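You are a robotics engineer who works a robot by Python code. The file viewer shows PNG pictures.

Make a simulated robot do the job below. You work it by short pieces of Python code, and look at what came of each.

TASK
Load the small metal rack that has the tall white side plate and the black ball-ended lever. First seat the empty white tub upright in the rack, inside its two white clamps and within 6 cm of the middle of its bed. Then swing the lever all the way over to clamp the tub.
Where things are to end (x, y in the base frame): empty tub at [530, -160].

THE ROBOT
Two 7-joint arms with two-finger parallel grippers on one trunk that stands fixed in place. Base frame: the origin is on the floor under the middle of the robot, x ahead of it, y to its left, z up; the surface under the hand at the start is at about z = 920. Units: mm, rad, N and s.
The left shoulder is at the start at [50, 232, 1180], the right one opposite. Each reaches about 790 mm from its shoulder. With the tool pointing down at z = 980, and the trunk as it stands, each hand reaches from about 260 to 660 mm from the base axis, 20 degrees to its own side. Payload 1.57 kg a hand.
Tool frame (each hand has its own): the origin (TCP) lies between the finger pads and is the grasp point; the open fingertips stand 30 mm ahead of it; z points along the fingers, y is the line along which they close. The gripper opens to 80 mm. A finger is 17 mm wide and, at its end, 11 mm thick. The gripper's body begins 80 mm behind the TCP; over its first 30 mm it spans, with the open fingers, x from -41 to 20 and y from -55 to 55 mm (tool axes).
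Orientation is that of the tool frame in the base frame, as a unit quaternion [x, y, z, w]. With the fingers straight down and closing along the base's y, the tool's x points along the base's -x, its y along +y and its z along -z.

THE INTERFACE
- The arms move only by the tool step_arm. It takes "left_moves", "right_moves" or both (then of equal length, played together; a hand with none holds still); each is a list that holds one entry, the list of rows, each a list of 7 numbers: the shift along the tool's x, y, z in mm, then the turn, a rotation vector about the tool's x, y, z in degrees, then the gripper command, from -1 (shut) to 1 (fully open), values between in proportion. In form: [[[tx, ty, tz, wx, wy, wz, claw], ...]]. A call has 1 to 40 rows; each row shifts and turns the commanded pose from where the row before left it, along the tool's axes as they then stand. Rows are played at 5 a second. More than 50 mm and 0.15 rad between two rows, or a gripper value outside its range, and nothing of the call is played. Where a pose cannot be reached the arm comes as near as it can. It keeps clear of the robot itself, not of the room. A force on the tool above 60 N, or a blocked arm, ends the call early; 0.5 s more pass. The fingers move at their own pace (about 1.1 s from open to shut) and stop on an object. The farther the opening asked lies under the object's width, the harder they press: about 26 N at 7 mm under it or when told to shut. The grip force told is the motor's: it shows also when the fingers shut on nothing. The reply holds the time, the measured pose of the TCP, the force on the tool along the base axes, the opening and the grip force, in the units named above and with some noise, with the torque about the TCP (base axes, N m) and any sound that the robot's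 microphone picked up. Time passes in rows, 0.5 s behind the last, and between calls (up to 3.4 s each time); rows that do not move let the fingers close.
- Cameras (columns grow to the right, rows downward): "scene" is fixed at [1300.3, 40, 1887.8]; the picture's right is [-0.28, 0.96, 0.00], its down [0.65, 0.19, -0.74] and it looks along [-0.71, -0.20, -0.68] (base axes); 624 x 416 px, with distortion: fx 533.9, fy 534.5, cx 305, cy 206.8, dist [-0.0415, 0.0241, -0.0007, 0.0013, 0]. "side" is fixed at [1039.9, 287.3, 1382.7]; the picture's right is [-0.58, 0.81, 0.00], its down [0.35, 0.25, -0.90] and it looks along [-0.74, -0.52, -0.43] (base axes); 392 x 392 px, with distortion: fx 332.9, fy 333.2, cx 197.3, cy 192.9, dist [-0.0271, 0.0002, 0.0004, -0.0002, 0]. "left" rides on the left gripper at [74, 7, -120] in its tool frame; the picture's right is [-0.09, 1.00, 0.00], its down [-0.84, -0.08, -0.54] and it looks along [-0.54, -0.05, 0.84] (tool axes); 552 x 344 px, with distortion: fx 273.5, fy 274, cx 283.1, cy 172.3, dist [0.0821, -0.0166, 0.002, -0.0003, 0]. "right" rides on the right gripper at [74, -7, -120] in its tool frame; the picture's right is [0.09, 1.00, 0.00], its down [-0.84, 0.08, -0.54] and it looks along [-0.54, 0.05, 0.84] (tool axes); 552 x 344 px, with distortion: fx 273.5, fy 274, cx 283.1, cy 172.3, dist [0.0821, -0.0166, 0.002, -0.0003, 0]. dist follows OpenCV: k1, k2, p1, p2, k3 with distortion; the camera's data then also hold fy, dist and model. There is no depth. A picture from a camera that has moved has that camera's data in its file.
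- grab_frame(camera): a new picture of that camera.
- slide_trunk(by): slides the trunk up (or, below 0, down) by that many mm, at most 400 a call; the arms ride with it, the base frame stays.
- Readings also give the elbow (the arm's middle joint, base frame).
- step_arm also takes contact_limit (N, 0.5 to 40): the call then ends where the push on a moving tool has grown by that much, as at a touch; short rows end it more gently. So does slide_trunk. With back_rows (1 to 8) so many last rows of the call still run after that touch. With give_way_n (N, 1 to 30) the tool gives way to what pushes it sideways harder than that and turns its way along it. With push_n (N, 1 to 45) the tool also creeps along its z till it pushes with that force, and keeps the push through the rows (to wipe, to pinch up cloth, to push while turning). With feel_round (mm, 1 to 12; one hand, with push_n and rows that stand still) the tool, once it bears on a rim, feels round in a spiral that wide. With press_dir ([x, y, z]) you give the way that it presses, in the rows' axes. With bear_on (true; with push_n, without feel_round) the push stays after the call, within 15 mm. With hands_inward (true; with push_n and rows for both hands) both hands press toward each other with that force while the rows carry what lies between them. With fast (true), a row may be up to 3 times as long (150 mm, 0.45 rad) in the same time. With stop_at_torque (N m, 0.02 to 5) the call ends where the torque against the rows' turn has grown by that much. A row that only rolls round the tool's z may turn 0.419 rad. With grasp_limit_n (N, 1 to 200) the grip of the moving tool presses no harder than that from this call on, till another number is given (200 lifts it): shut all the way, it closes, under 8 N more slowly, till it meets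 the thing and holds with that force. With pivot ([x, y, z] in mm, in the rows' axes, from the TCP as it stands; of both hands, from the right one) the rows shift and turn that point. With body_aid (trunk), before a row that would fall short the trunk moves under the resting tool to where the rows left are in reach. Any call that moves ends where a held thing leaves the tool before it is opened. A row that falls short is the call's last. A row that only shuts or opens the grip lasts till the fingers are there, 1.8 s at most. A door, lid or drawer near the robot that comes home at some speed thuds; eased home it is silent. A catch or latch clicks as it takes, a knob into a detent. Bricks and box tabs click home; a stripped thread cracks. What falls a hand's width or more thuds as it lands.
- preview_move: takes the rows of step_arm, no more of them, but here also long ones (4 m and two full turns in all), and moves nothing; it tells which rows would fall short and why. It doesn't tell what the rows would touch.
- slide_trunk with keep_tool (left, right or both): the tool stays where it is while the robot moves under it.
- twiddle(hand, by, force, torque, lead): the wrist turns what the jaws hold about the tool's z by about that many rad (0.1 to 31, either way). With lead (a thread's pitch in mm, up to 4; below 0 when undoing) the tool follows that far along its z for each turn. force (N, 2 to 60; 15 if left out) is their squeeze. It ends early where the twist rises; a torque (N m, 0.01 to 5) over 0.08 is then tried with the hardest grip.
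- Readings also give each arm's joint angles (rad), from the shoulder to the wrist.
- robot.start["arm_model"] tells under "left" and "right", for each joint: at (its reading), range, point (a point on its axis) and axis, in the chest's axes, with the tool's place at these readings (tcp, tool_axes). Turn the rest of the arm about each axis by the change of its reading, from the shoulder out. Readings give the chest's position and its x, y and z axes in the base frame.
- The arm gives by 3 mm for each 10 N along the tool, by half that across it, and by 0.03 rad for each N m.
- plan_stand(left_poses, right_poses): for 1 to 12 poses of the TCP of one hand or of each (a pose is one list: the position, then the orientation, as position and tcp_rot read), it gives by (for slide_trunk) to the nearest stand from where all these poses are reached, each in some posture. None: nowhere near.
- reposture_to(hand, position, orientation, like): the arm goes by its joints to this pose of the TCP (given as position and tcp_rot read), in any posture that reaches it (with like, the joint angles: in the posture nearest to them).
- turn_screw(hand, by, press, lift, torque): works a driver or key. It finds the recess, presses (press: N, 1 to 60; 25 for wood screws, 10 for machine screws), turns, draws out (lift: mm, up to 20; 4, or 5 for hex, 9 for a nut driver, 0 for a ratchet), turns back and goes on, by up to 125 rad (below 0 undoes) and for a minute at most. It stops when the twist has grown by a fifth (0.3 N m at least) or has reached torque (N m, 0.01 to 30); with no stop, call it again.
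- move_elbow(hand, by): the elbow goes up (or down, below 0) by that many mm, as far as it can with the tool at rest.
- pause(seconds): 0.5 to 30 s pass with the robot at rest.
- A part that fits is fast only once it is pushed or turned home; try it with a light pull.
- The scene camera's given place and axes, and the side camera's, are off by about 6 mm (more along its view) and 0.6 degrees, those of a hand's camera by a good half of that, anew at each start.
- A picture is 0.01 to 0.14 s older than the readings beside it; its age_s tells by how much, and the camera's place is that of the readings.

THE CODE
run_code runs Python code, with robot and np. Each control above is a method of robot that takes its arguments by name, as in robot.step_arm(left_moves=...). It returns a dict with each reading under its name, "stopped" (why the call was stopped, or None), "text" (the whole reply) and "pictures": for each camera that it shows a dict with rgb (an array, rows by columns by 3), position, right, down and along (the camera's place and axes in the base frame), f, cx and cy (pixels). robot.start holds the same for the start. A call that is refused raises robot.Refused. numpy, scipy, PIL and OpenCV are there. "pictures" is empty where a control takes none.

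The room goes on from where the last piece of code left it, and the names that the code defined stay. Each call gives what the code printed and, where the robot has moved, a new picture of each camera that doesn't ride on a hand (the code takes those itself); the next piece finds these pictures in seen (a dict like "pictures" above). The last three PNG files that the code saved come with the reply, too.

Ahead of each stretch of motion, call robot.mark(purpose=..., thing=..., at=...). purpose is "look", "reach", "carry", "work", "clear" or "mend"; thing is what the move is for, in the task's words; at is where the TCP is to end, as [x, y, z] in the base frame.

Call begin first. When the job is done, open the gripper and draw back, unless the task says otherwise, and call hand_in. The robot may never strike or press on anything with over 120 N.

Request:
begin()

```text
The code runs in /workdir/runs/start0.
t: 0.0
left_position: [407.6, 50.8, 1220.6]
left_tcp_rot: [0.0, 1.0, 0.0, -0.001]
left_contact_force: [0.1, -0.3, -0.3]
left_ft_torque: [-0.02, 0.01, -0.01]
left_opening: 80.0
left_finger_force: 0.0
left_joint angles: [2.026, 0.262, -1.335, 1.372, 1.967, -1.979, 1.246]
left_elbow: [306.6, 289.6, 1309.2]
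right_position: [407.6, -249.2, 1166.3]
right_tcp_rot: [0.001, 1.0, 0.0, 0.0]
right_contact_force: [-1.3, 0.1, 0.4]
right_ft_torque: [0.01, 0.0, 0.02]
right_opening: 79.9
right_finger_force: 0.1
right_joint angles: [1.895, 0.867, -1.332, 1.719, -1.267, 2.011, -2.197]
right_elbow: [242.6, -444.8, 1249.0]
trunk travel left (down, up): [-348.0, 95.0]
chest position: [-0.9, -0.5, 1180.6]
chest axes: [[1.0, 0.0, 0.0], [0.0, 1.0, 0.0], [0.0, 0.0, 1.0]]
at 0 s; pictures: scene, side
```

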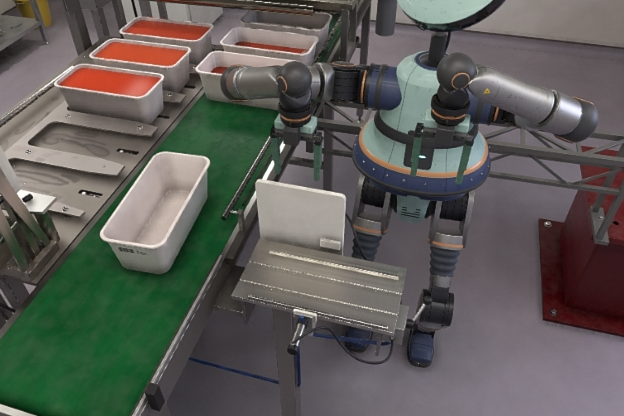

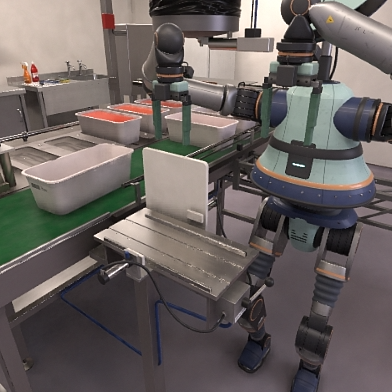

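```python
from PIL import Image
import cv2, json
print(robot.start.keys())
P={}
for c in ['scene','side','left','right']:
    r=robot.grab_frame(camera=c)
    p=r['pictures'][c]; P[c]=p
    print(c,{k:v for k,v in p.items() if k!='rgb'})
    Image.fromarray(p['rgb']).save(f'{c}0.png')
def crop(p,box,s,name):
    im=Image.fromarray(p['rgb'] if isinstance(p,dict) else p).crop(box)
    im=im.resize((im.width*s,im.height*s),Image.BICUBIC); im.save(name)
crop(P['scene'],(210,160,440,390),5,'a.png')
crop(P['side'],(80,130,290,350),5,'b.png')
im=np.vstack([P['left']['rgb'],P['right']['rgb']])
crop(im,(0,0,552,688),2,'c.png')
print(robot.start['arm_model'])
```

```text
dict_keys(['stopped', 'text', 't', 'left_position', 'left_tcp_rot', 'left_contact_force', 'left_ft_torque', 'left_opening', 'left_finger_force', 'left_joint angles', 'left_elbow', 'right_position', 'right_tcp_rot', 'right_contact_force', 'right_ft_torque', 'right_opening', 'right_finger_force', 'right_joint angles', 'right_elbow', 'trunk travel left (down, up)', 'chest position', 'chest axes', 'pictures', 'arm_model'])
scene {'position': array([1300.3,   40. , 1887.8]), 'right': array([-0.2761,  0.9611,  0.    ]), 'down': array([ 0.6487,  0.1863, -0.7378]), 'along': array([-0.7092, -0.2037, -0.675 ]), 'f': 533.9, 'cx': 305.0, 'cy': 206.8, 'fy': 534.5, 'dist': array([-0.0415,  0.0241, -0.0007,  0.0013,  0.    ]), 'model': 'radial', 'age_s': 0.094}
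side {'position': array([1039.9,  287.3, 1382.7]), 'right': array([-0.5799,  0.8147,  0.    ]), 'down': array([ 0.3495,  0.2488, -0.9033]), 'along': array([-0.7359, -0.5239, -0.429 ]), 'f': 332.9, 'cx': 197.3, 'cy': 192.9, 'fy': 333.2, 'dist': array([-0.0271,  0.0002,  0.0004, -0.0002,  0.    ]), 'model': 'radial', 'age_s': 0.073}
left {'position': array([ 334.6,   56.6, 1342. ]), 'right': array([9.130e-02, 9.958e-01, 1.000e-04]), 'down': array([ 0.8364, -0.0767,  0.5427]), 'along': array([ 0.5404, -0.0495, -0.84  ]), 'f': 273.5, 'cx': 283.1, 'cy': 172.3, 'fy': 274.0, 'dist': array([ 0.0821, -0.0166,  0.002 , -0.0003,  0.    ]), 'model': 'radial', 'age_s': 0.052}
right {'position': array([ 334.9, -254. , 1286.5]), 'right': array([-0.0933,  0.9956, -0.0012]), 'down': array([0.8367, 0.079 , 0.542 ]), 'along': array([ 0.5397,  0.0496, -0.8404]), 'f': 273.5, 'cx': 283.1, 'cy': 172.3, 'fy': 274.0, 'dist': array([ 0.0821, -0.0166,  0.002 , -0.0003,  0.    ]), 'model': 'radial', 'age_s': 0.049}
{'left': {'at': [2.0265, 0.2618, -1.33553, 1.37183, 1.96646, -1.97973, 1.24686], 'range': [[-1.15192, 2.96706], [-0.40143, 2.56563], [-2.56563, 2.56563], [0.03491, 2.51327], [-2.86234, 2.86234], [-2.00713, 2.00713], [-3.00197, 3.00197]], 'point': [[50.0, 167.7, 0.0], [50.0, 232.1, 0.0], [126.6, 255.0, 37.6], [307.9, 289.5, 131.6], [351.1, 219.0, 174.9], [407.8, 50.5, 252.0], [407.7, 50.5, 197.0]], 'axis': [[0.0, -1.0, 0.0], [-0.4401, 0.0, 0.8979], [-0.8673, -0.2588, -0.4251], [0.4822, -0.2251, -0.8467], [-0.2924, 0.8696, -0.3978], [-0.9479, -0.3186, 0.0002], [0.0002, 0.0002, 1.0]], 'slides': [False, False, False, False, False, False, False], 'tcp': [407.7, 50.4, 42.0], 'tool_axes': [[-1.0, -0.0004, 0.0002], [-0.0004, 1.0, -0.0002], [-0.0002, -0.0002, -1.0]]}, 'right': {'at': [1.89525, 0.8676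, -1.33238, 1.71845, -1.26624, 2.00992, -2.19667], 'range': [[-1.15192, 2.96706], [-0.40143, 2.56563], [-2.56563, 2.56563], [0.03491, 2.51327], [-2.86234, 2.86234], [-2.00713, 2.00713], [-3.00197, 3.00197]], 'point': [[50.0, -167.7, 0.0], [50.0, -232.1, 0.0], [104.2, -299.5, 18.2], [243.1, -444.1, 69.9], [305.4, -390.5, 114.1], [408.1, -248.3, 196.4], [408.1, -248.3, 141.4]], 'axis': [[0.0, -1.0, 0.0], [0.3188, 0.0, -0.9478], [0.613, -0.7627, 0.2062], [-0.4805, -0.1527, 0.8636], [0.5302, 0.7338, 0.4247], [-0.8105, 0.5857, -0.0002], [-0.0001, -0.0006, -1.0]], 'slides': [False, False, False, False, False, False, False], 'tcp': [408.1, -248.4, -13.6], 'tool_axes': [[-1.0, 0.0, 0.0001], [0.0, 1.0, -0.0006], [-0.0001, -0.0006, -1.0]]}}
at 0 s; pictures: a.png, b.png, c.png
```

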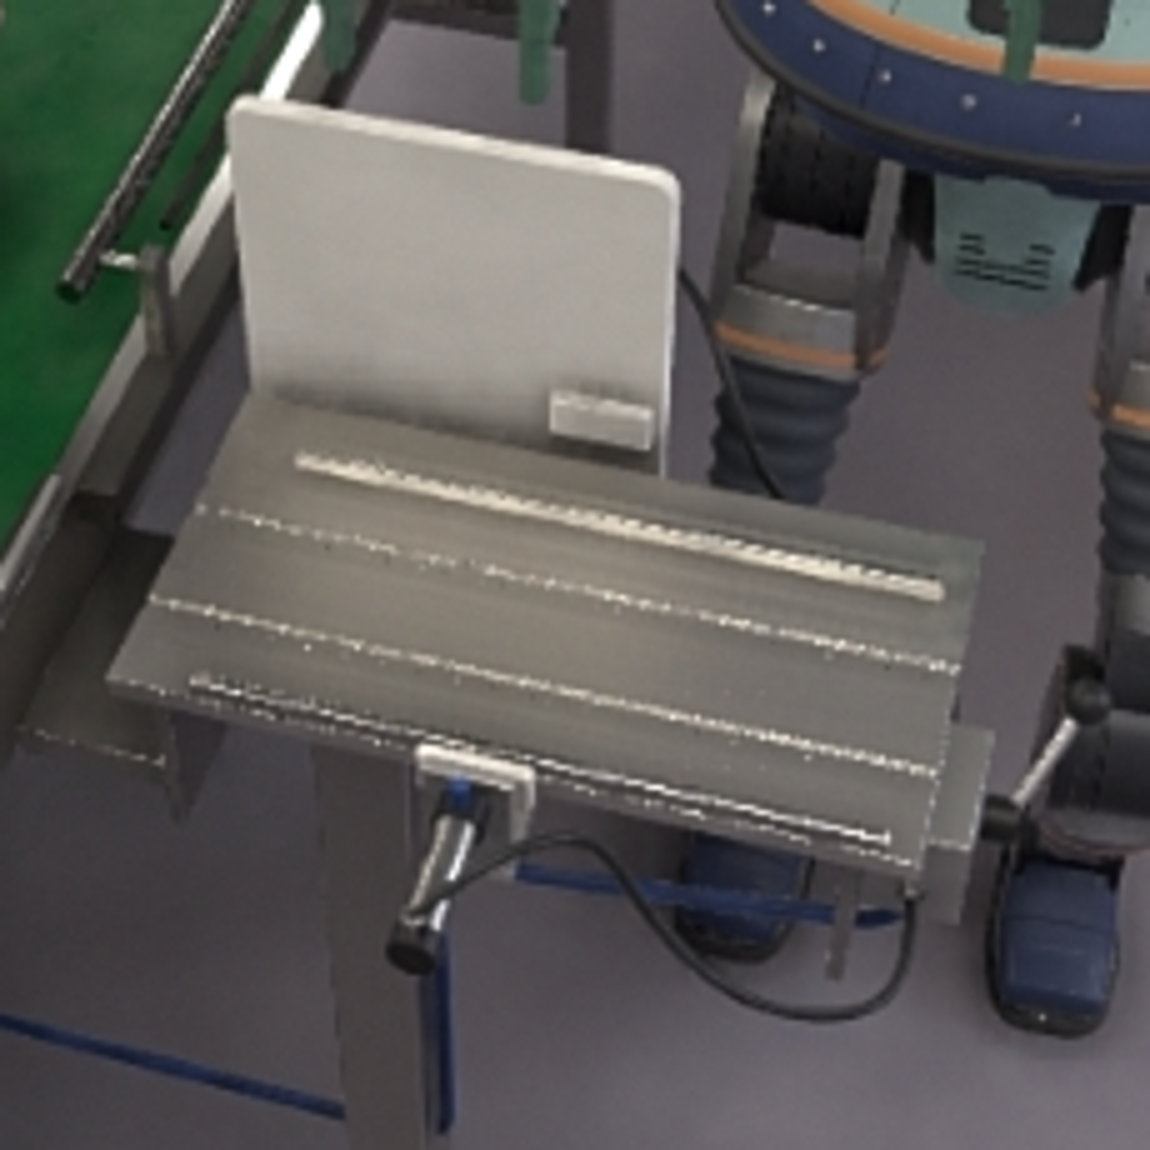

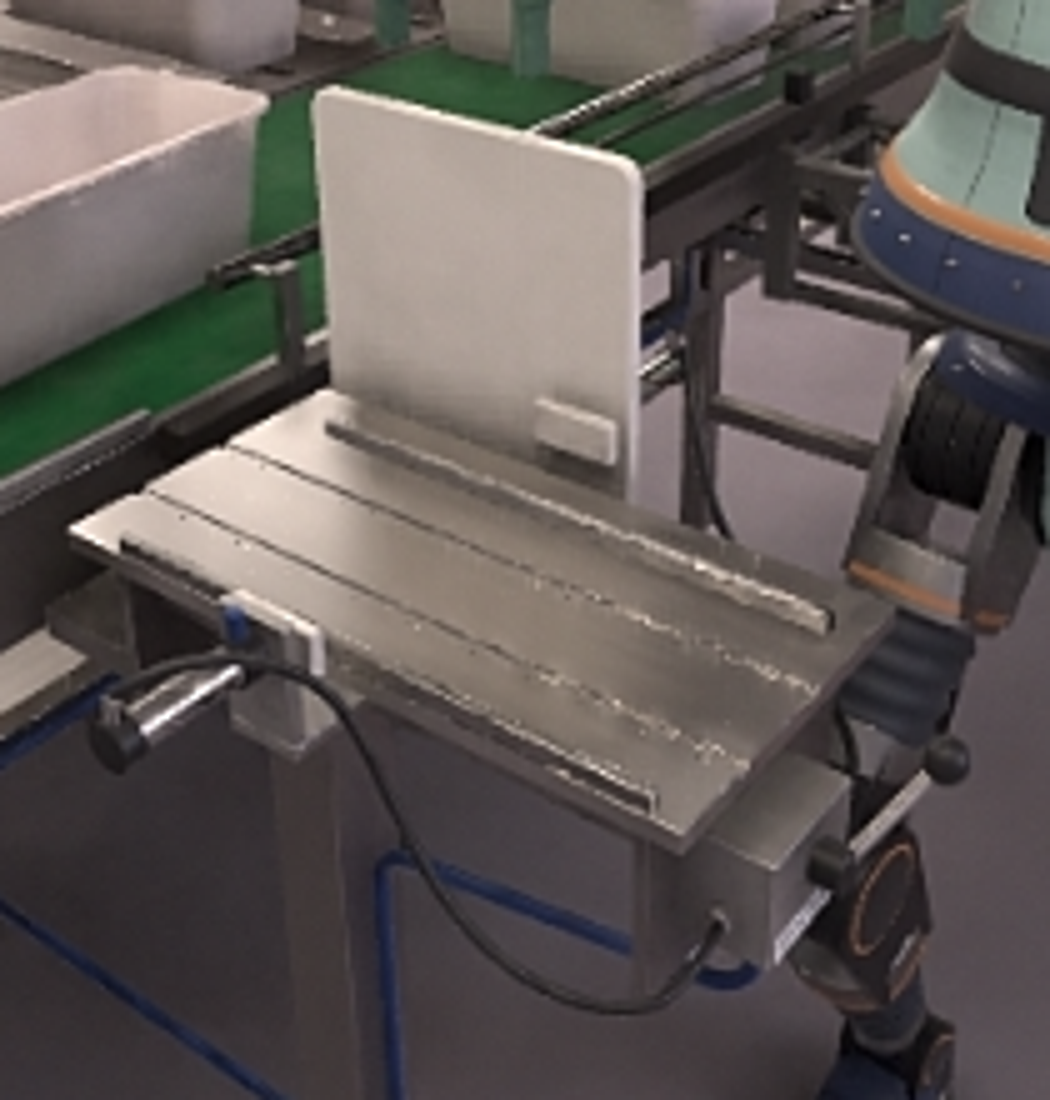

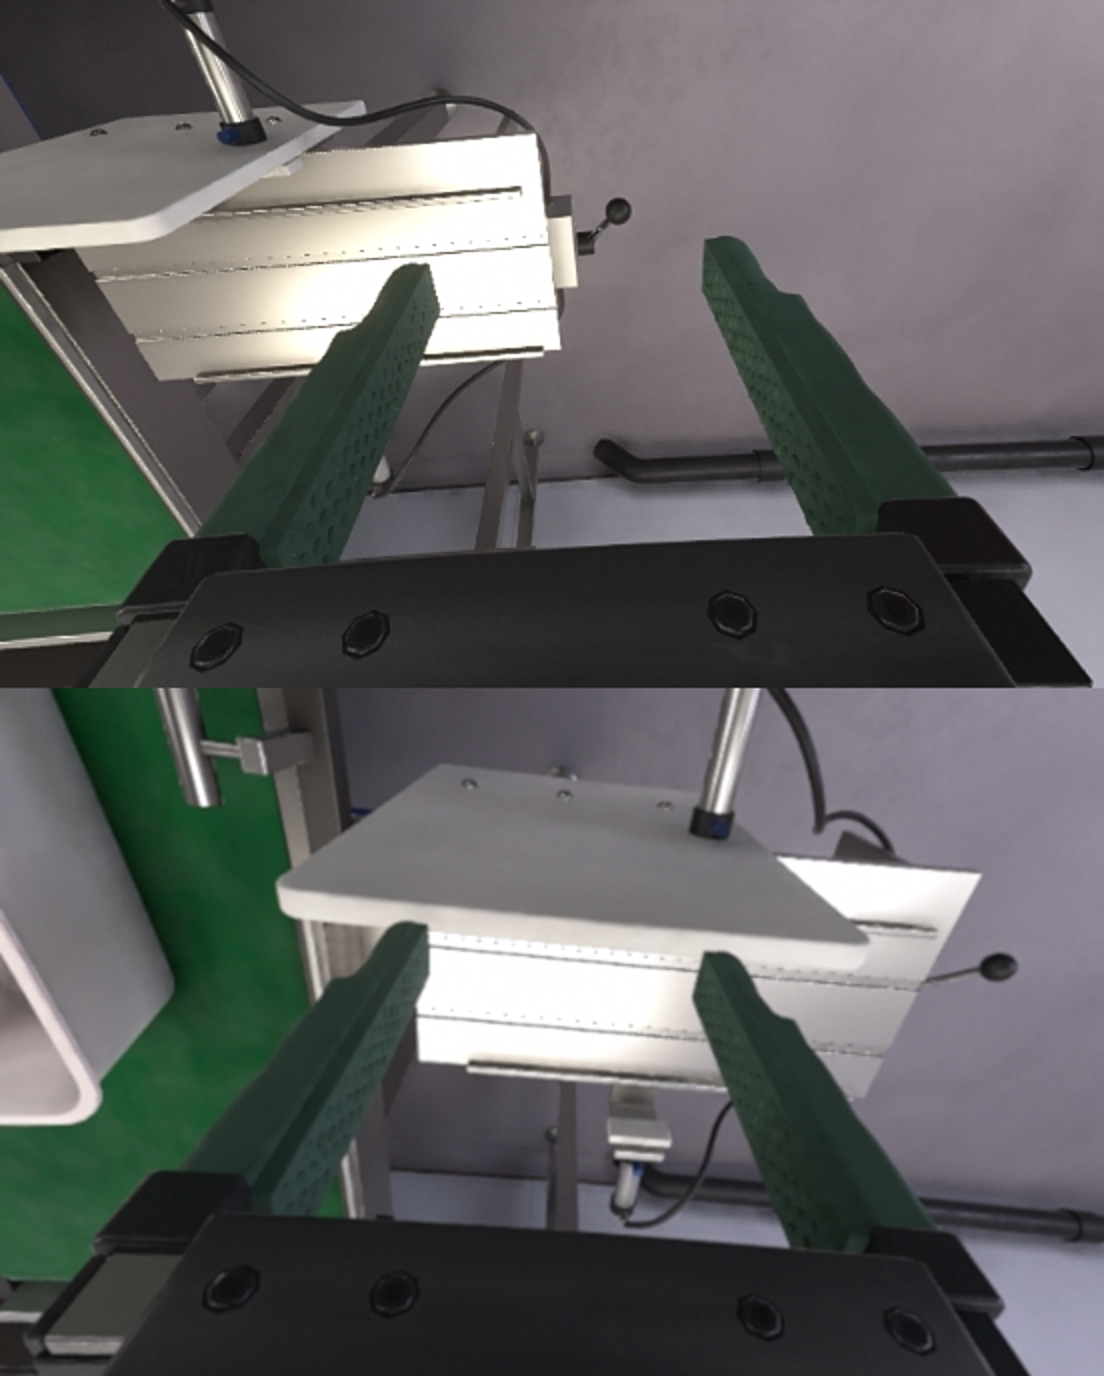

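```python
def avg(c,n=6):
    ims=[]
    for i in range(n):
        p=robot.grab_frame(camera=c)['pictures'][c]; ims.append(p['rgb'].astype(float))
    p=dict(p); p['rgb']=np.mean(ims,0).round().astype(np.uint8); return p
for c in P: P[c]=avg(c,4)
from PIL import ImageDraw
def crop(p,box,s,name,pts=None,grid=True):
    a=p['rgb'] if isinstance(p,dict) else p
    im=Image.fromarray(a).crop(box)
    im=im.resize((im.width*s,im.height*s),Image.BICUBIC)
    d=ImageDraw.Draw(im)
    if grid:
        for u in range((box[0]//10+1)*10,box[2],10):
            x=(u-box[0]+.5)*s; d.line([x,0,x,6],fill='yellow')
            if u%20==0 or s>=7: d.text((x-8,7),str(u),fill='yellow')
        for v in range((box[1]//10+1)*10,box[3],10):
            y=(v-box[1]+.5)*s; d.line([0,y,6,y],fill='yellow')
            if v%20==0 or s>=7: d.text((8,y-5),str(v),fill='yellow')
    if pts is not None:
        for u,v in pts:
            x=(u-box[0]+.5)*s;y=(v-box[1]+.5)*s
            d.ellipse([x-1.5,y-1.5,x+1.5,y+1.5],fill='red')
    im.save(name)
def K(p): return np.array([[p['f'],0,p['cx']],[0,p.get('fy',p['f']),p['cy']],[0,0,1]])
def Rc(p): return np.array([p['right'],p['down'],p['along']])
def ray(p,uv):
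    n=cv2.undistortPoints(np.array([[uv]],float),K(p),np.array(p['dist']))[0,0]
    d=Rc(p).T@np.array([n[0],n[1],1]); return np.array(p['position'],float),d/np.linalg.norm(d)
def proj(p,X):
    X=np.atleast_2d(np.array(X,float)); Xc=(X-p['position'])@Rc(p).T
    return cv2.projectPoints(Xc,np.zeros(3),np.zeros(3),K(p),np.array(p['dist']))[0][:,0]
def onz(p,uv,z):
    o,d=ray(p,uv); return o+d*(z-o[2])/d[2]
def tri(obs):
    A=np.zeros((3,3));b=np.zeros(3)
    for p,uv in obs:
        o,d=ray(p,uv);M=np.eye(3)-np.outer(d,d);A+=M;b+=M@o
    X=np.linalg.solve(A,b)
    return X.round(1),[ (proj(p,X)[0]-uv).round(1) for p,uv in obs]
crop(P['scene'],(85,135,235,285),7,'a.png')
crop(P['side'],(10,120,160,240),7,'b.png')
crop(P['right'],(0,0,200,300),4,'c.png')
```

```text
at 0 s; pictures: a.png, b.png, c.png
```

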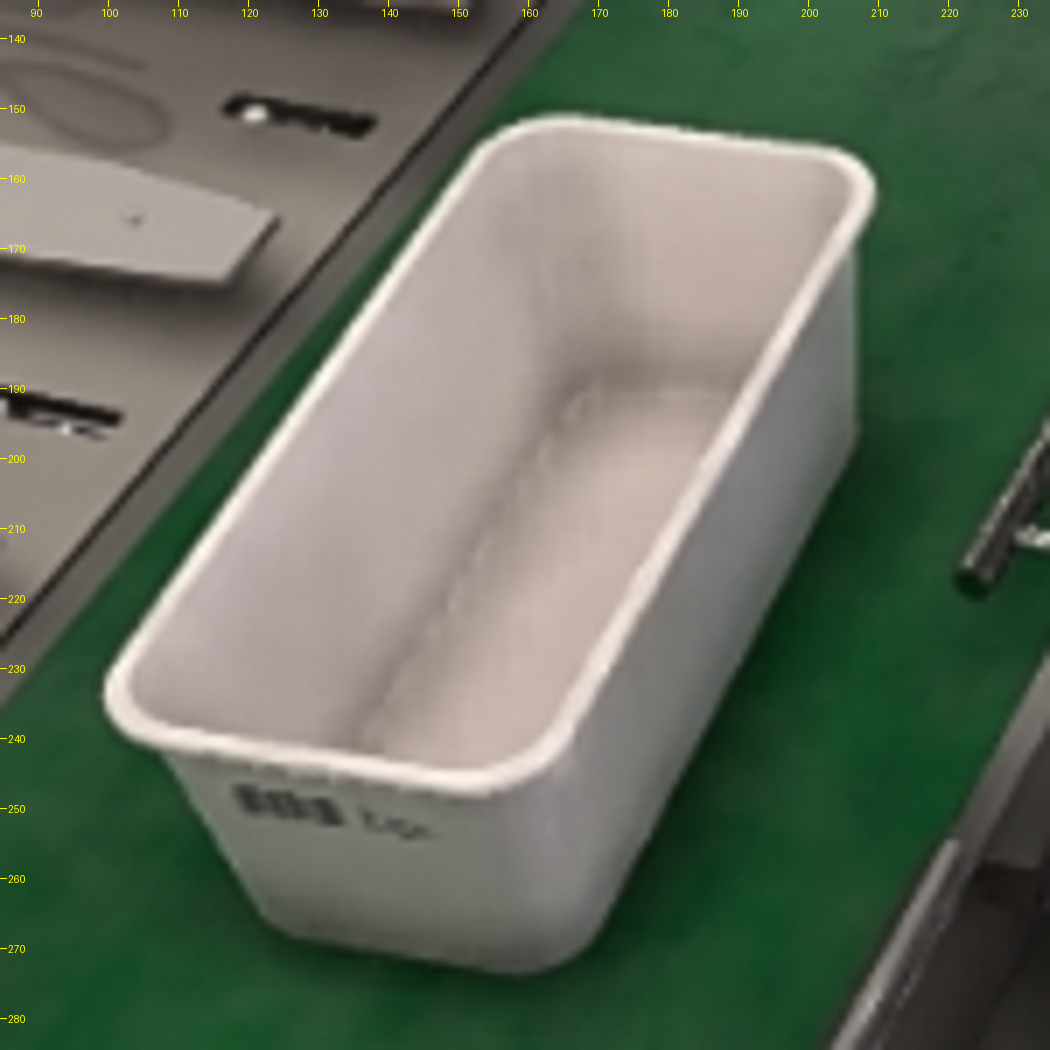

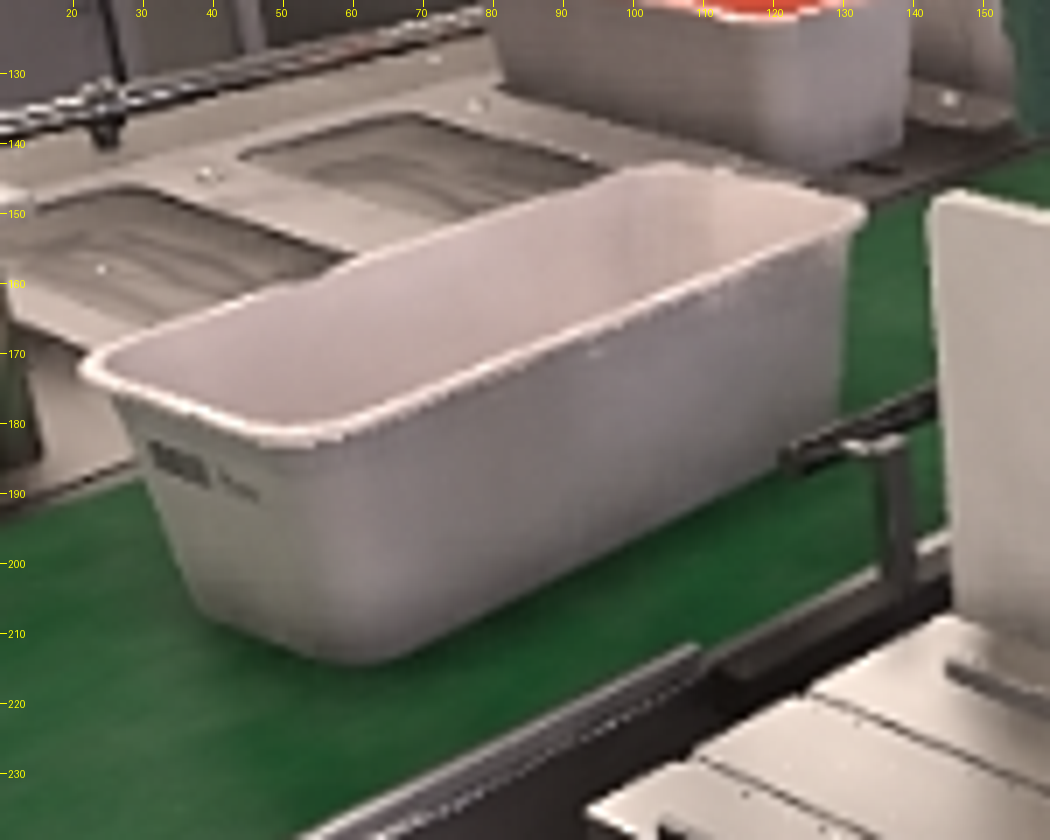

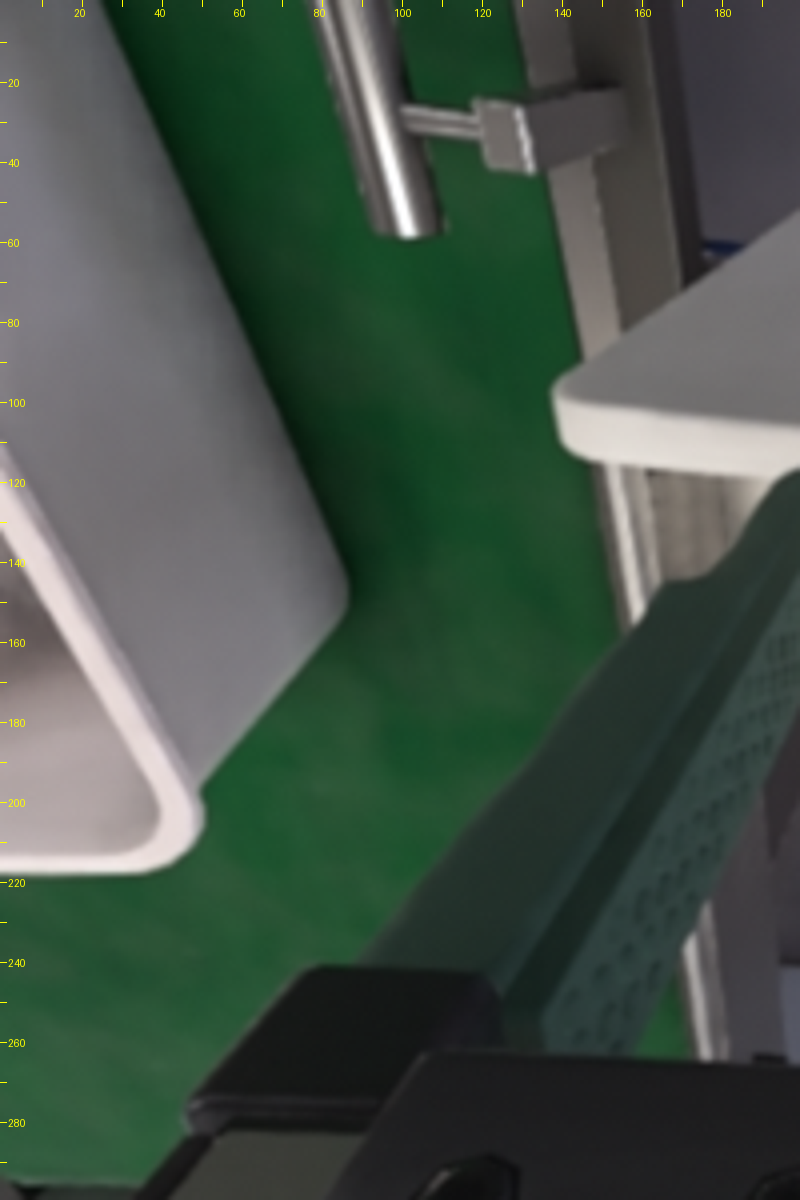

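```python
crop(P['scene'],(220,170,440,370),6,'a.png')
crop(P['side'],(85,140,285,340),6,'b.png')
crop(P['left'],(0,0,340,260),4,'c.png')
```

```text
at 0 s; pictures: a.png, b.png, c.png
```

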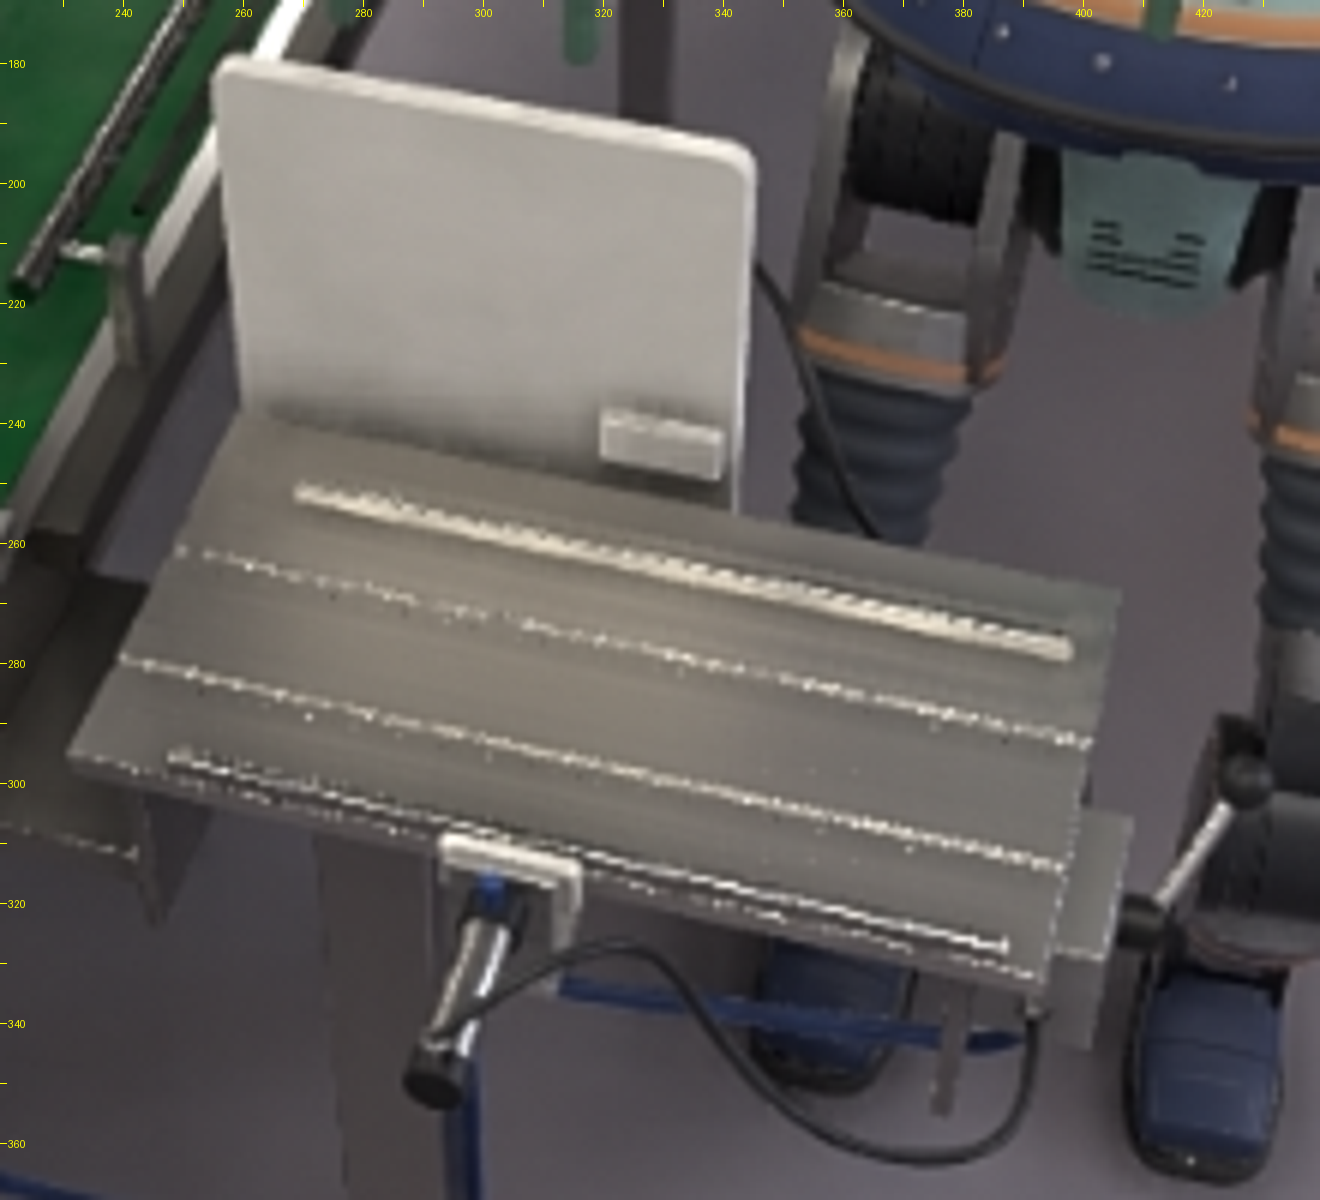

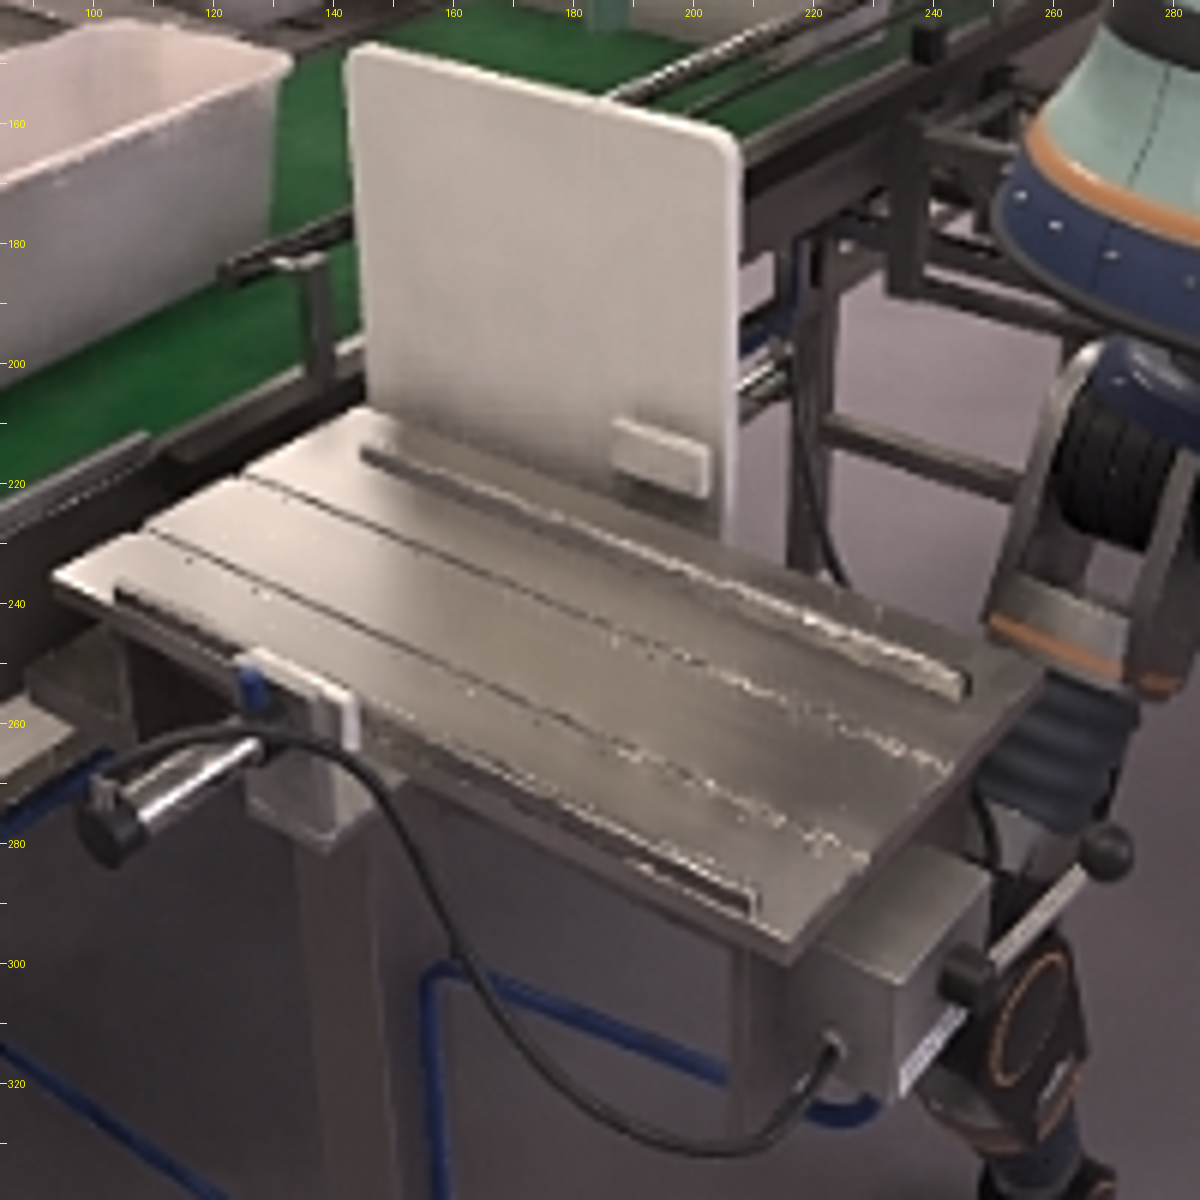

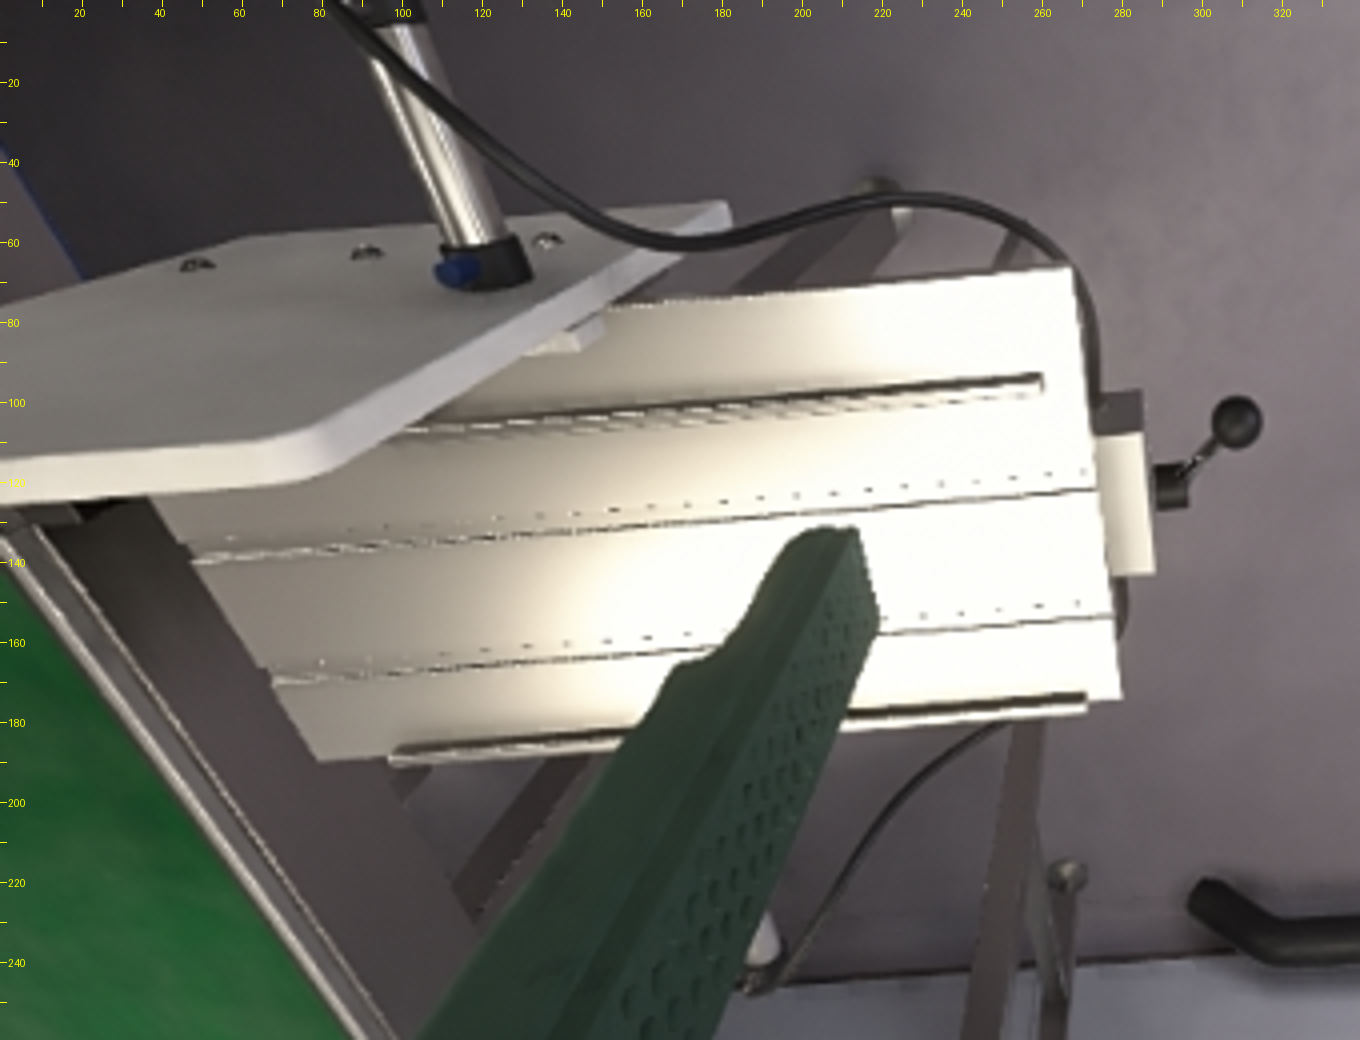

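```python
crop(P['right'],(120,0,530,280),3,'d.png')
```

```text
at 0 s; pictures: d.png
```

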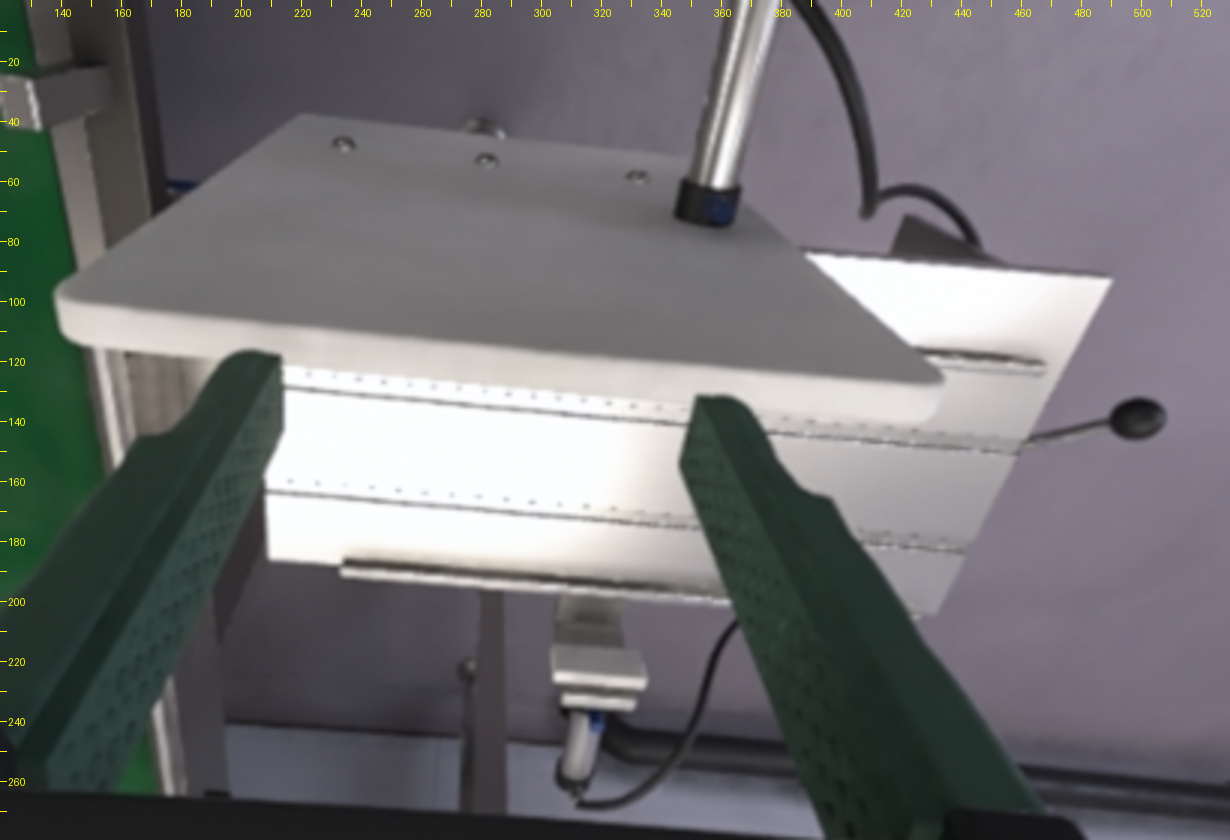

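```python
from scipy.optimize import least_squares
from scipy.spatial.transform import Rotation as Rot
cv={'scene':(220,170,6),'side':(85,140,6),'left':(0,0,4),'right':(120,0,3)}
def U(c,x,y):
    a,b,s=cv[c]; return np.array([x/s+a-.5,y/s+b-.5])
raw={
'bedNL':dict(scene=(1121,592),side=(1047,675),left=(1071,267),right=(1113,279)),
'bedFL':dict(scene=(1043,980),side=(790,943),left=(1122,698),right=(937,614)),
'bedFR':dict(scene=(68,752),side=(52,574),left=(319,761),right=(269,559)),
'bedNR':dict(scene=(243,410),side=(360,408)),
'ball':dict(scene=(1247,780),side=(1107,852),left=(1237,422),right=(1138,418)),
'hub':dict(scene=(1140,925),side=(967,978),left=(1171,486)),
'railNL':dict(scene=(1072,643),side=(968,678),left=(1042,388),right=(1045,370)),
'railNR':dict(scene=(297,487),side=(364,448)),
'railFL':dict(scene=(1008,942),side=(757,897),left=(1087,708)),
'railFR':dict(scene=(170,753),side=(117,588),left=(390,762),right=(341,572)),
'boxNL':dict(scene=(1132,818),side=(990,872),left=(1143,434)),
'boxFL':dict(scene=(1106,955),side=(893,985),left=(1155,573)),
'clampN_R':dict(scene=(602,418),side=(612,424)),
'clampN_L':dict(scene=(720,438),side=(700,457),left=(581,349)),
'clampN_Lb':dict(scene=(719,479),side=(700,498)),
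'clampF_L':dict(scene=(582,862),side=(357,692),right=(646,679)),
'clampF_R':dict(scene=(444,833),side=(250,650),right=(553,673)),
'rodend':dict(scene=(22,288),side=(228,274),right=((101.5-120+.5)*3,58*3)),
}
obs={k:{c:U(c,*xy) for c,xy in v.items()} for k,v in raw.items()}
for k,v in obs.items(): print(k,*tri([(P[c],uv) for c,uv in v.items()]))
def adj(p,d):
    q=dict(p); R=Rot.from_rotvec(d[3:]).as_matrix()
    q['position']=np.array(p['position'])+d[:3]
    for k in['right','down','along']: q[k]=R@np.array(p[k])
    return q
cams=list(P); keys=list(obs)
X0=np.array([tri([(P[c],uv) for c,uv in obs[k].items()])[0] for k in keys])
sg={'scene':(5,.007),'side':(5,.007),'left':(2.5,.004),'right':(2.5,.004)}
def res(x):
    Q={c:adj(P[c],x[6*i:6*i+6]) for i,c in enumerate(cams)}
    X=x[24:].reshape(-1,3); r=[]
    for k,Xk in zip(keys,X):
        for c,uv in obs[k].items(): r+=list((proj(Q[c],Xk)[0]-uv)/.5)
    for i,c in enumerate(cams): r+=list(x[6*i:6*i+3]/sg[c][0])+list(x[6*i+3:6*i+6]/sg[c][1])
    return np.array(r)
s=least_squares(res,np.r_[np.zeros(24),X0.ravel()],loss='soft_l1',x_scale='jac')
D={c:s.x[6*i:6*i+6] for i,c in enumerate(cams)}
Q={c:adj(P[c],D[c]) for c in cams}
np.set_printoptions(suppress=True,precision=4,linewidth=160)
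print(D)
for k,v in obs.items(): print(k,*tri([(Q[c],uv) for c,uv in v.items()]))
```

```text
bedNL [422.6  30.4 916.1] [array([-4.3, -0.6]), array([0.9, 0.7]), array([3.5, 0.2]), array([ 3.4, -0.3])]
bedFL [611.9  29.5 917.3] [array([-4.6, -1.6]), array([0.6, 2. ]), array([2.2, 0.2]), array([3. , 0.3])]
bedFR [ 609.3 -344.2  918.9] [array([-3.5, -3. ]), array([0.3, 1.5]), array([ 1. , -0.4]), array([4.1, 0.6])]
bedNR [ 442.8 -322.5  937.8] [array([-0. ,  0.1]), array([ 0. , -0.1])]
ball [491.5  89.3 901.7] [array([-5. , -0.8]), array([1.2, 1.5]), array([2.8, 0.3]), array([ 4.2, -0.1])]
hub [535.1  61.2 860.5] [array([-4.4, -2. ]), array([2. , 1.6]), array([3., 1.])]
railNL [461.8  14.6 928. ] [array([-4.7, -1.7]), array([0.7, 1.8]), array([3.2, 0.1]), array([4.2, 0.3])]
railNR [ 481.2 -284.6  944.4] [array([ 0.3, -0.5]), array([-0.4,  0.4])]
railFL [608.4  16.1 930.1] [array([-4.1, -1.5]), array([1.5, 0.8]), array([3.4, 0.6])]
railFR [ 606.9 -303.8  927.9] [array([-4. , -2.5]), array([0.3, 0.8]), array([ 2. , -0.5]), array([4. , 0.2])]
boxNL [501.6  51.  881. ] [array([-4.2, -1.9]), array([1.8, 1.3]), array([3.4, 1. ])]
boxFL [569.3  50.3 880.2] [array([-4.6, -1.2]), array([2.6, 0.8]), array([2.9, 0.9])]
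clampN_R [ 444.9 -169.6  978.3] [array([-0.1,  0.2]), array([ 0.2, -0.2])]
clampN_L [ 426.8 -132.4  965.1] [array([-2.9, -1.4]), array([1.5, 0.2]), array([4.4, 1.4])]
clampN_Lb [ 448.4 -120.9  960.6] [array([-0.3,  0.4]), array([ 0.3, -0.3])]
clampF_L [ 638.  -134.7  961.7] [array([-4.4, -2. ]), array([0.5, 2.4]), array([4.8, 0.8])]
clampF_R [ 639.5 -185.3  960.9] [array([-4.4, -1.8]), array([0.9, 1.9]), array([4.4, 0.7])]
rodend [ 416.4 -435.5  964.2] [array([-2.4, -3. ]), array([0.5, 1.3]), array([7.1, 2.7])]
{'scene': array([-0.8647, -5.9612, -0.9095, -0.0091,  0.0001,  0.0008]), 'side': array([ 2.2758, -0.0946,  1.526 ,  0.0054, -0.0005,  0.0038]), 'left': array([-0.2582,  0.7132,  0.2267, -0.0007,  0.0004, -0.0017]), 'right': array([-0.048 ,  0.2976, -0.3711, -0.0008,  0.0001,  0.0046])}
bedNL [421.7  25.9 915.2] [array([0.3, 0.4]), array([-0.1, -0.6]), array([0.3, 0.1]), array([-0.8, -0.3])]
bedFL [611.1  25.4 916.1] [array([ 0.5, -0.3]), array([-0.3,  0.1]), array([-0. , -0.2]), array([-0.5,  0.1])]
bedFR [ 610.6 -349.9  916.4] [array([ 0.3, -0. ]), array([-0.2,  0.1]), array([-0.5, -0. ]), array([0.1, 0. ])]
bedNR [ 423.3 -346.6  918.3] [array([-0.2,  0.4]), array([ 0.2, -0.3])]
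ball [490.4  85.  900.8] [array([-0.1,  0.1]), array([-0.1, -0.1]), array([-0., -0.]), array([ 0.4, -0.1])]
hub [534.1  55.4 856.8] [array([-0.1, -0.4]), array([0.2, 0.4]), array([-0.1,  0.2])]
railNL [461.   10.1 927. ] [array([-0.1, -0.6]), array([-0.2,  0.5]), array([ 0.2, -0.1]), array([0.1, 0.2])]
railNR [ 462.5 -307.6  924.9] [array([ 0.2, -0.3]), array([-0.2,  0.2])]
railFL [607.9  10.2 926.9] [array([0.1, 0.3]), array([-0.2, -0.5]), array([ 0.2, -0.3])]
railFR [ 608.1 -309.2  925.7] [array([-0.1,  0.3]), array([-0.2, -0.5]), array([ 0.5, -0.2]), array([ 0.1, -0.3])]
boxNL [500.4  45.1 877.4] [array([-0.1, -0.3]), array([0.1, 0.3]), array([-0.1,  0.1])]
boxFL [568.5  44.5 876.7] [array([-0.3,  0.6]), array([ 0.7, -0.5]), array([-0.2,  0.1])]
clampN_R [ 424.7 -189.1  959.7] [array([0., 0.]), array([-0., -0.])]
clampN_L [ 424.9 -140.4  960.1] [array([-0. ,  0.5]), array([ 0.3, -0.3]), array([-0.5, -0.1])]
clampN_Lb [ 426.8 -139.6  940.1] [array([-0.,  0.]), array([ 0. , -0.1])]
clampF_L [ 637.4 -140.4  960.4] [array([-0.3, -0.4]), array([-0.1,  0.4]), array([0.4, 0.1])]
clampF_R [ 639.4 -190.9  959.6] [array([-0.3,  0.1]), array([ 0.4, -0.1]), array([0. , 0.2])]
rodend [ 416.4 -444.   960.7] [array([ 0.2, -0.4]), array([-0.1,  0.3]), array([-0.3,  0.3])]
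at 0 s; pictures: none, as the robot has not moved
```

```python
def rr(cx,cy,th,L,W,r,z,n=12,m=30):
    pts=[]
    cs=[(L/2-r,W/2-r,0),(-L/2+r,W/2-r,90),(-L/2+r,-W/2+r,180),(L/2-r,-W/2+r,270)]
    for i,(a,b,a0) in enumerate(cs):
        an=np.radians(np.linspace(a0,a0+90,n))
        arc=np.c_[a+r*np.cos(an),b+r*np.sin(an)]
        a2,b2,a02=cs[(i+1)%4]
        nx=np.array([a2+r*np.cos(np.radians(a02)),b2+r*np.sin(np.radians(a02))])
        pts+=list(arc)+list(np.linspace(arc[-1],nx,m)[1:-1])
    pts=np.array(pts); c,s_=np.cos(th),np.sin(th)
    return np.c_[cx+c*pts[:,0]-s_*pts[:,1],cy+s_*pts[:,0]+c*pts[:,1],np.full(len(pts),z)]
def sdist(poly,pts):
    a=poly;b=np.roll(poly,-1,0);out=[]
    for p in pts:
        d=b-a;t=np.clip(((p-a)*d).sum(1)/((d*d).sum(1)+1e-12),0,1);q=a+d*t[:,None]
        ds=np.linalg.norm(q-p,axis=1);i=ds.argmin()
        out.append(ds[i]*np.sign(d[i,0]*(p-a[i])[1]-d[i,1]*(p-a[i])[0]))
    return np.array(out)
def UU(l,a,b,s): return np.array(l,float)/s+[a-.5,b-.5]
sc=lambda l:UU(l,85,135,7); sd=lambda l:UU(l,10,120,7); rt=lambda l:UU(l,0,0,4)
outer={'scene':sc([(563,114),(700,129),(820,144),(860,157),(876,190),(480,143),(400,254),(300,395),(200,540),(120,660),(104,695),(130,736),(300,765),(470,790),(560,752),(650,600),(750,422)]),
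'side':sd([(80,368),(180,320),(400,243),(640,163),(750,175),(866,209),(700,283),(500,365),(280,440),(180,412)]),
'right':rt([(0,445),(100,622),(190,785),(203,820),(185,857),(130,873),(20,874)])}
inner={'scene':sc([(128,693),(150,718),(300,745),(470,770),(530,752),(650,560),(750,385),(850,205),(853,185),(820,158),(700,141),(563,127),(500,147),(400,283),(300,423),(200,568)]),
'side':sd([(108,365),(190,402),(280,426),(500,353),(700,271)]),
'right':rt([(0,525),(100,692),(160,812),(145,848),(100,856),(20,856)])}
bot={'scene':sc([(270,922),(310,942),(420,960),(520,975),(580,952),(650,838),(750,645),(850,455)]),
'side':sd([(205,615),(280,645),(360,665),(430,643),(600,553),(750,476)]),
'right':rt([(105,0),(200,215),(300,455),(348,585)])}
def res(x):
    cx,cy,th,L,W,r,z,fl,Lb,Wb,rb,zb=x;o=[]
    for c in outer:
        o+=list(sdist(proj(Q[c],rr(cx,cy,th,L,W,r,z)),outer[c]))
        o+=list(sdist(proj(Q[c],rr(cx,cy,th,L-2*fl,W-2*fl,r-fl,z)),inner[c]))
        o+=list(sdist(proj(Q[c],rr(cx,cy,th,Lb,Wb,rb,zb)),bot[c]))
    return np.array(o)
print(onz(Q['scene'],(156,198),1040))
s=least_squares(res,[470,-560,0,340,160,30,1040,7,300,120,25,925],loss='soft_l1',x_scale='jac')
tub=s.x;print(tub,np.degrees(tub[2]),np.abs(s.fun).mean(),np.abs(s.fun).max())
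def tubpts(x):
    cx,cy,th,L,W,r,z,fl,Lb,Wb,rb,zb=x
    return np.r_[rr(cx,cy,th,L,W,r,z),rr(cx,cy,th,L-2*fl,W-2*fl,r-fl,z),rr(cx,cy,th,Lb,Wb,rb,zb)]
crop(P['scene'],(85,135,235,285),7,'a.png',proj(Q['scene'],tubpts(tub)))
crop(P['side'],(10,120,160,240),7,'b.png',proj(Q['side'],tubpts(tub)))
crop(P['right'],(0,0,200,300),4,'c.png',proj(Q['right'],tubpts(tub)))
# plate top
print(tri([(Q['scene'],U('scene',745,152)),(Q['side'],U('side',733,140)),(Q['left'],U('left',300,460)),(Q['right'],U('right',935,398))]))
print(tri([(Q['scene'],U('scene',222,66)),(Q['side'],U('side',355,50)),(Q['right'],U('right',62,318))]))
```

```text
[ 473.5111 -586.7426 1040.    ]
[ 434.8884 -605.5271    0.0685  352.0884  167.4603   34.7339 1015.9302    9.132   315.4298  130.5194   31.731   901.0158] 3.9247755876984334 0.34129908887915616 1.329352759406375
(array([ 409.9, -138.3, 1100.1]), [array([0.4, 0.3]), array([-0.4,  0.1]), array([-1.7, -1.4]), array([0.7, 1. ])])
(array([ 410.9, -346.5, 1098.1]), [array([ 0. , -0.2]), array([0.1, 0.2]), array([-0.4,  0.5])])
at 0 s; pictures: a.png, b.png, c.png
```

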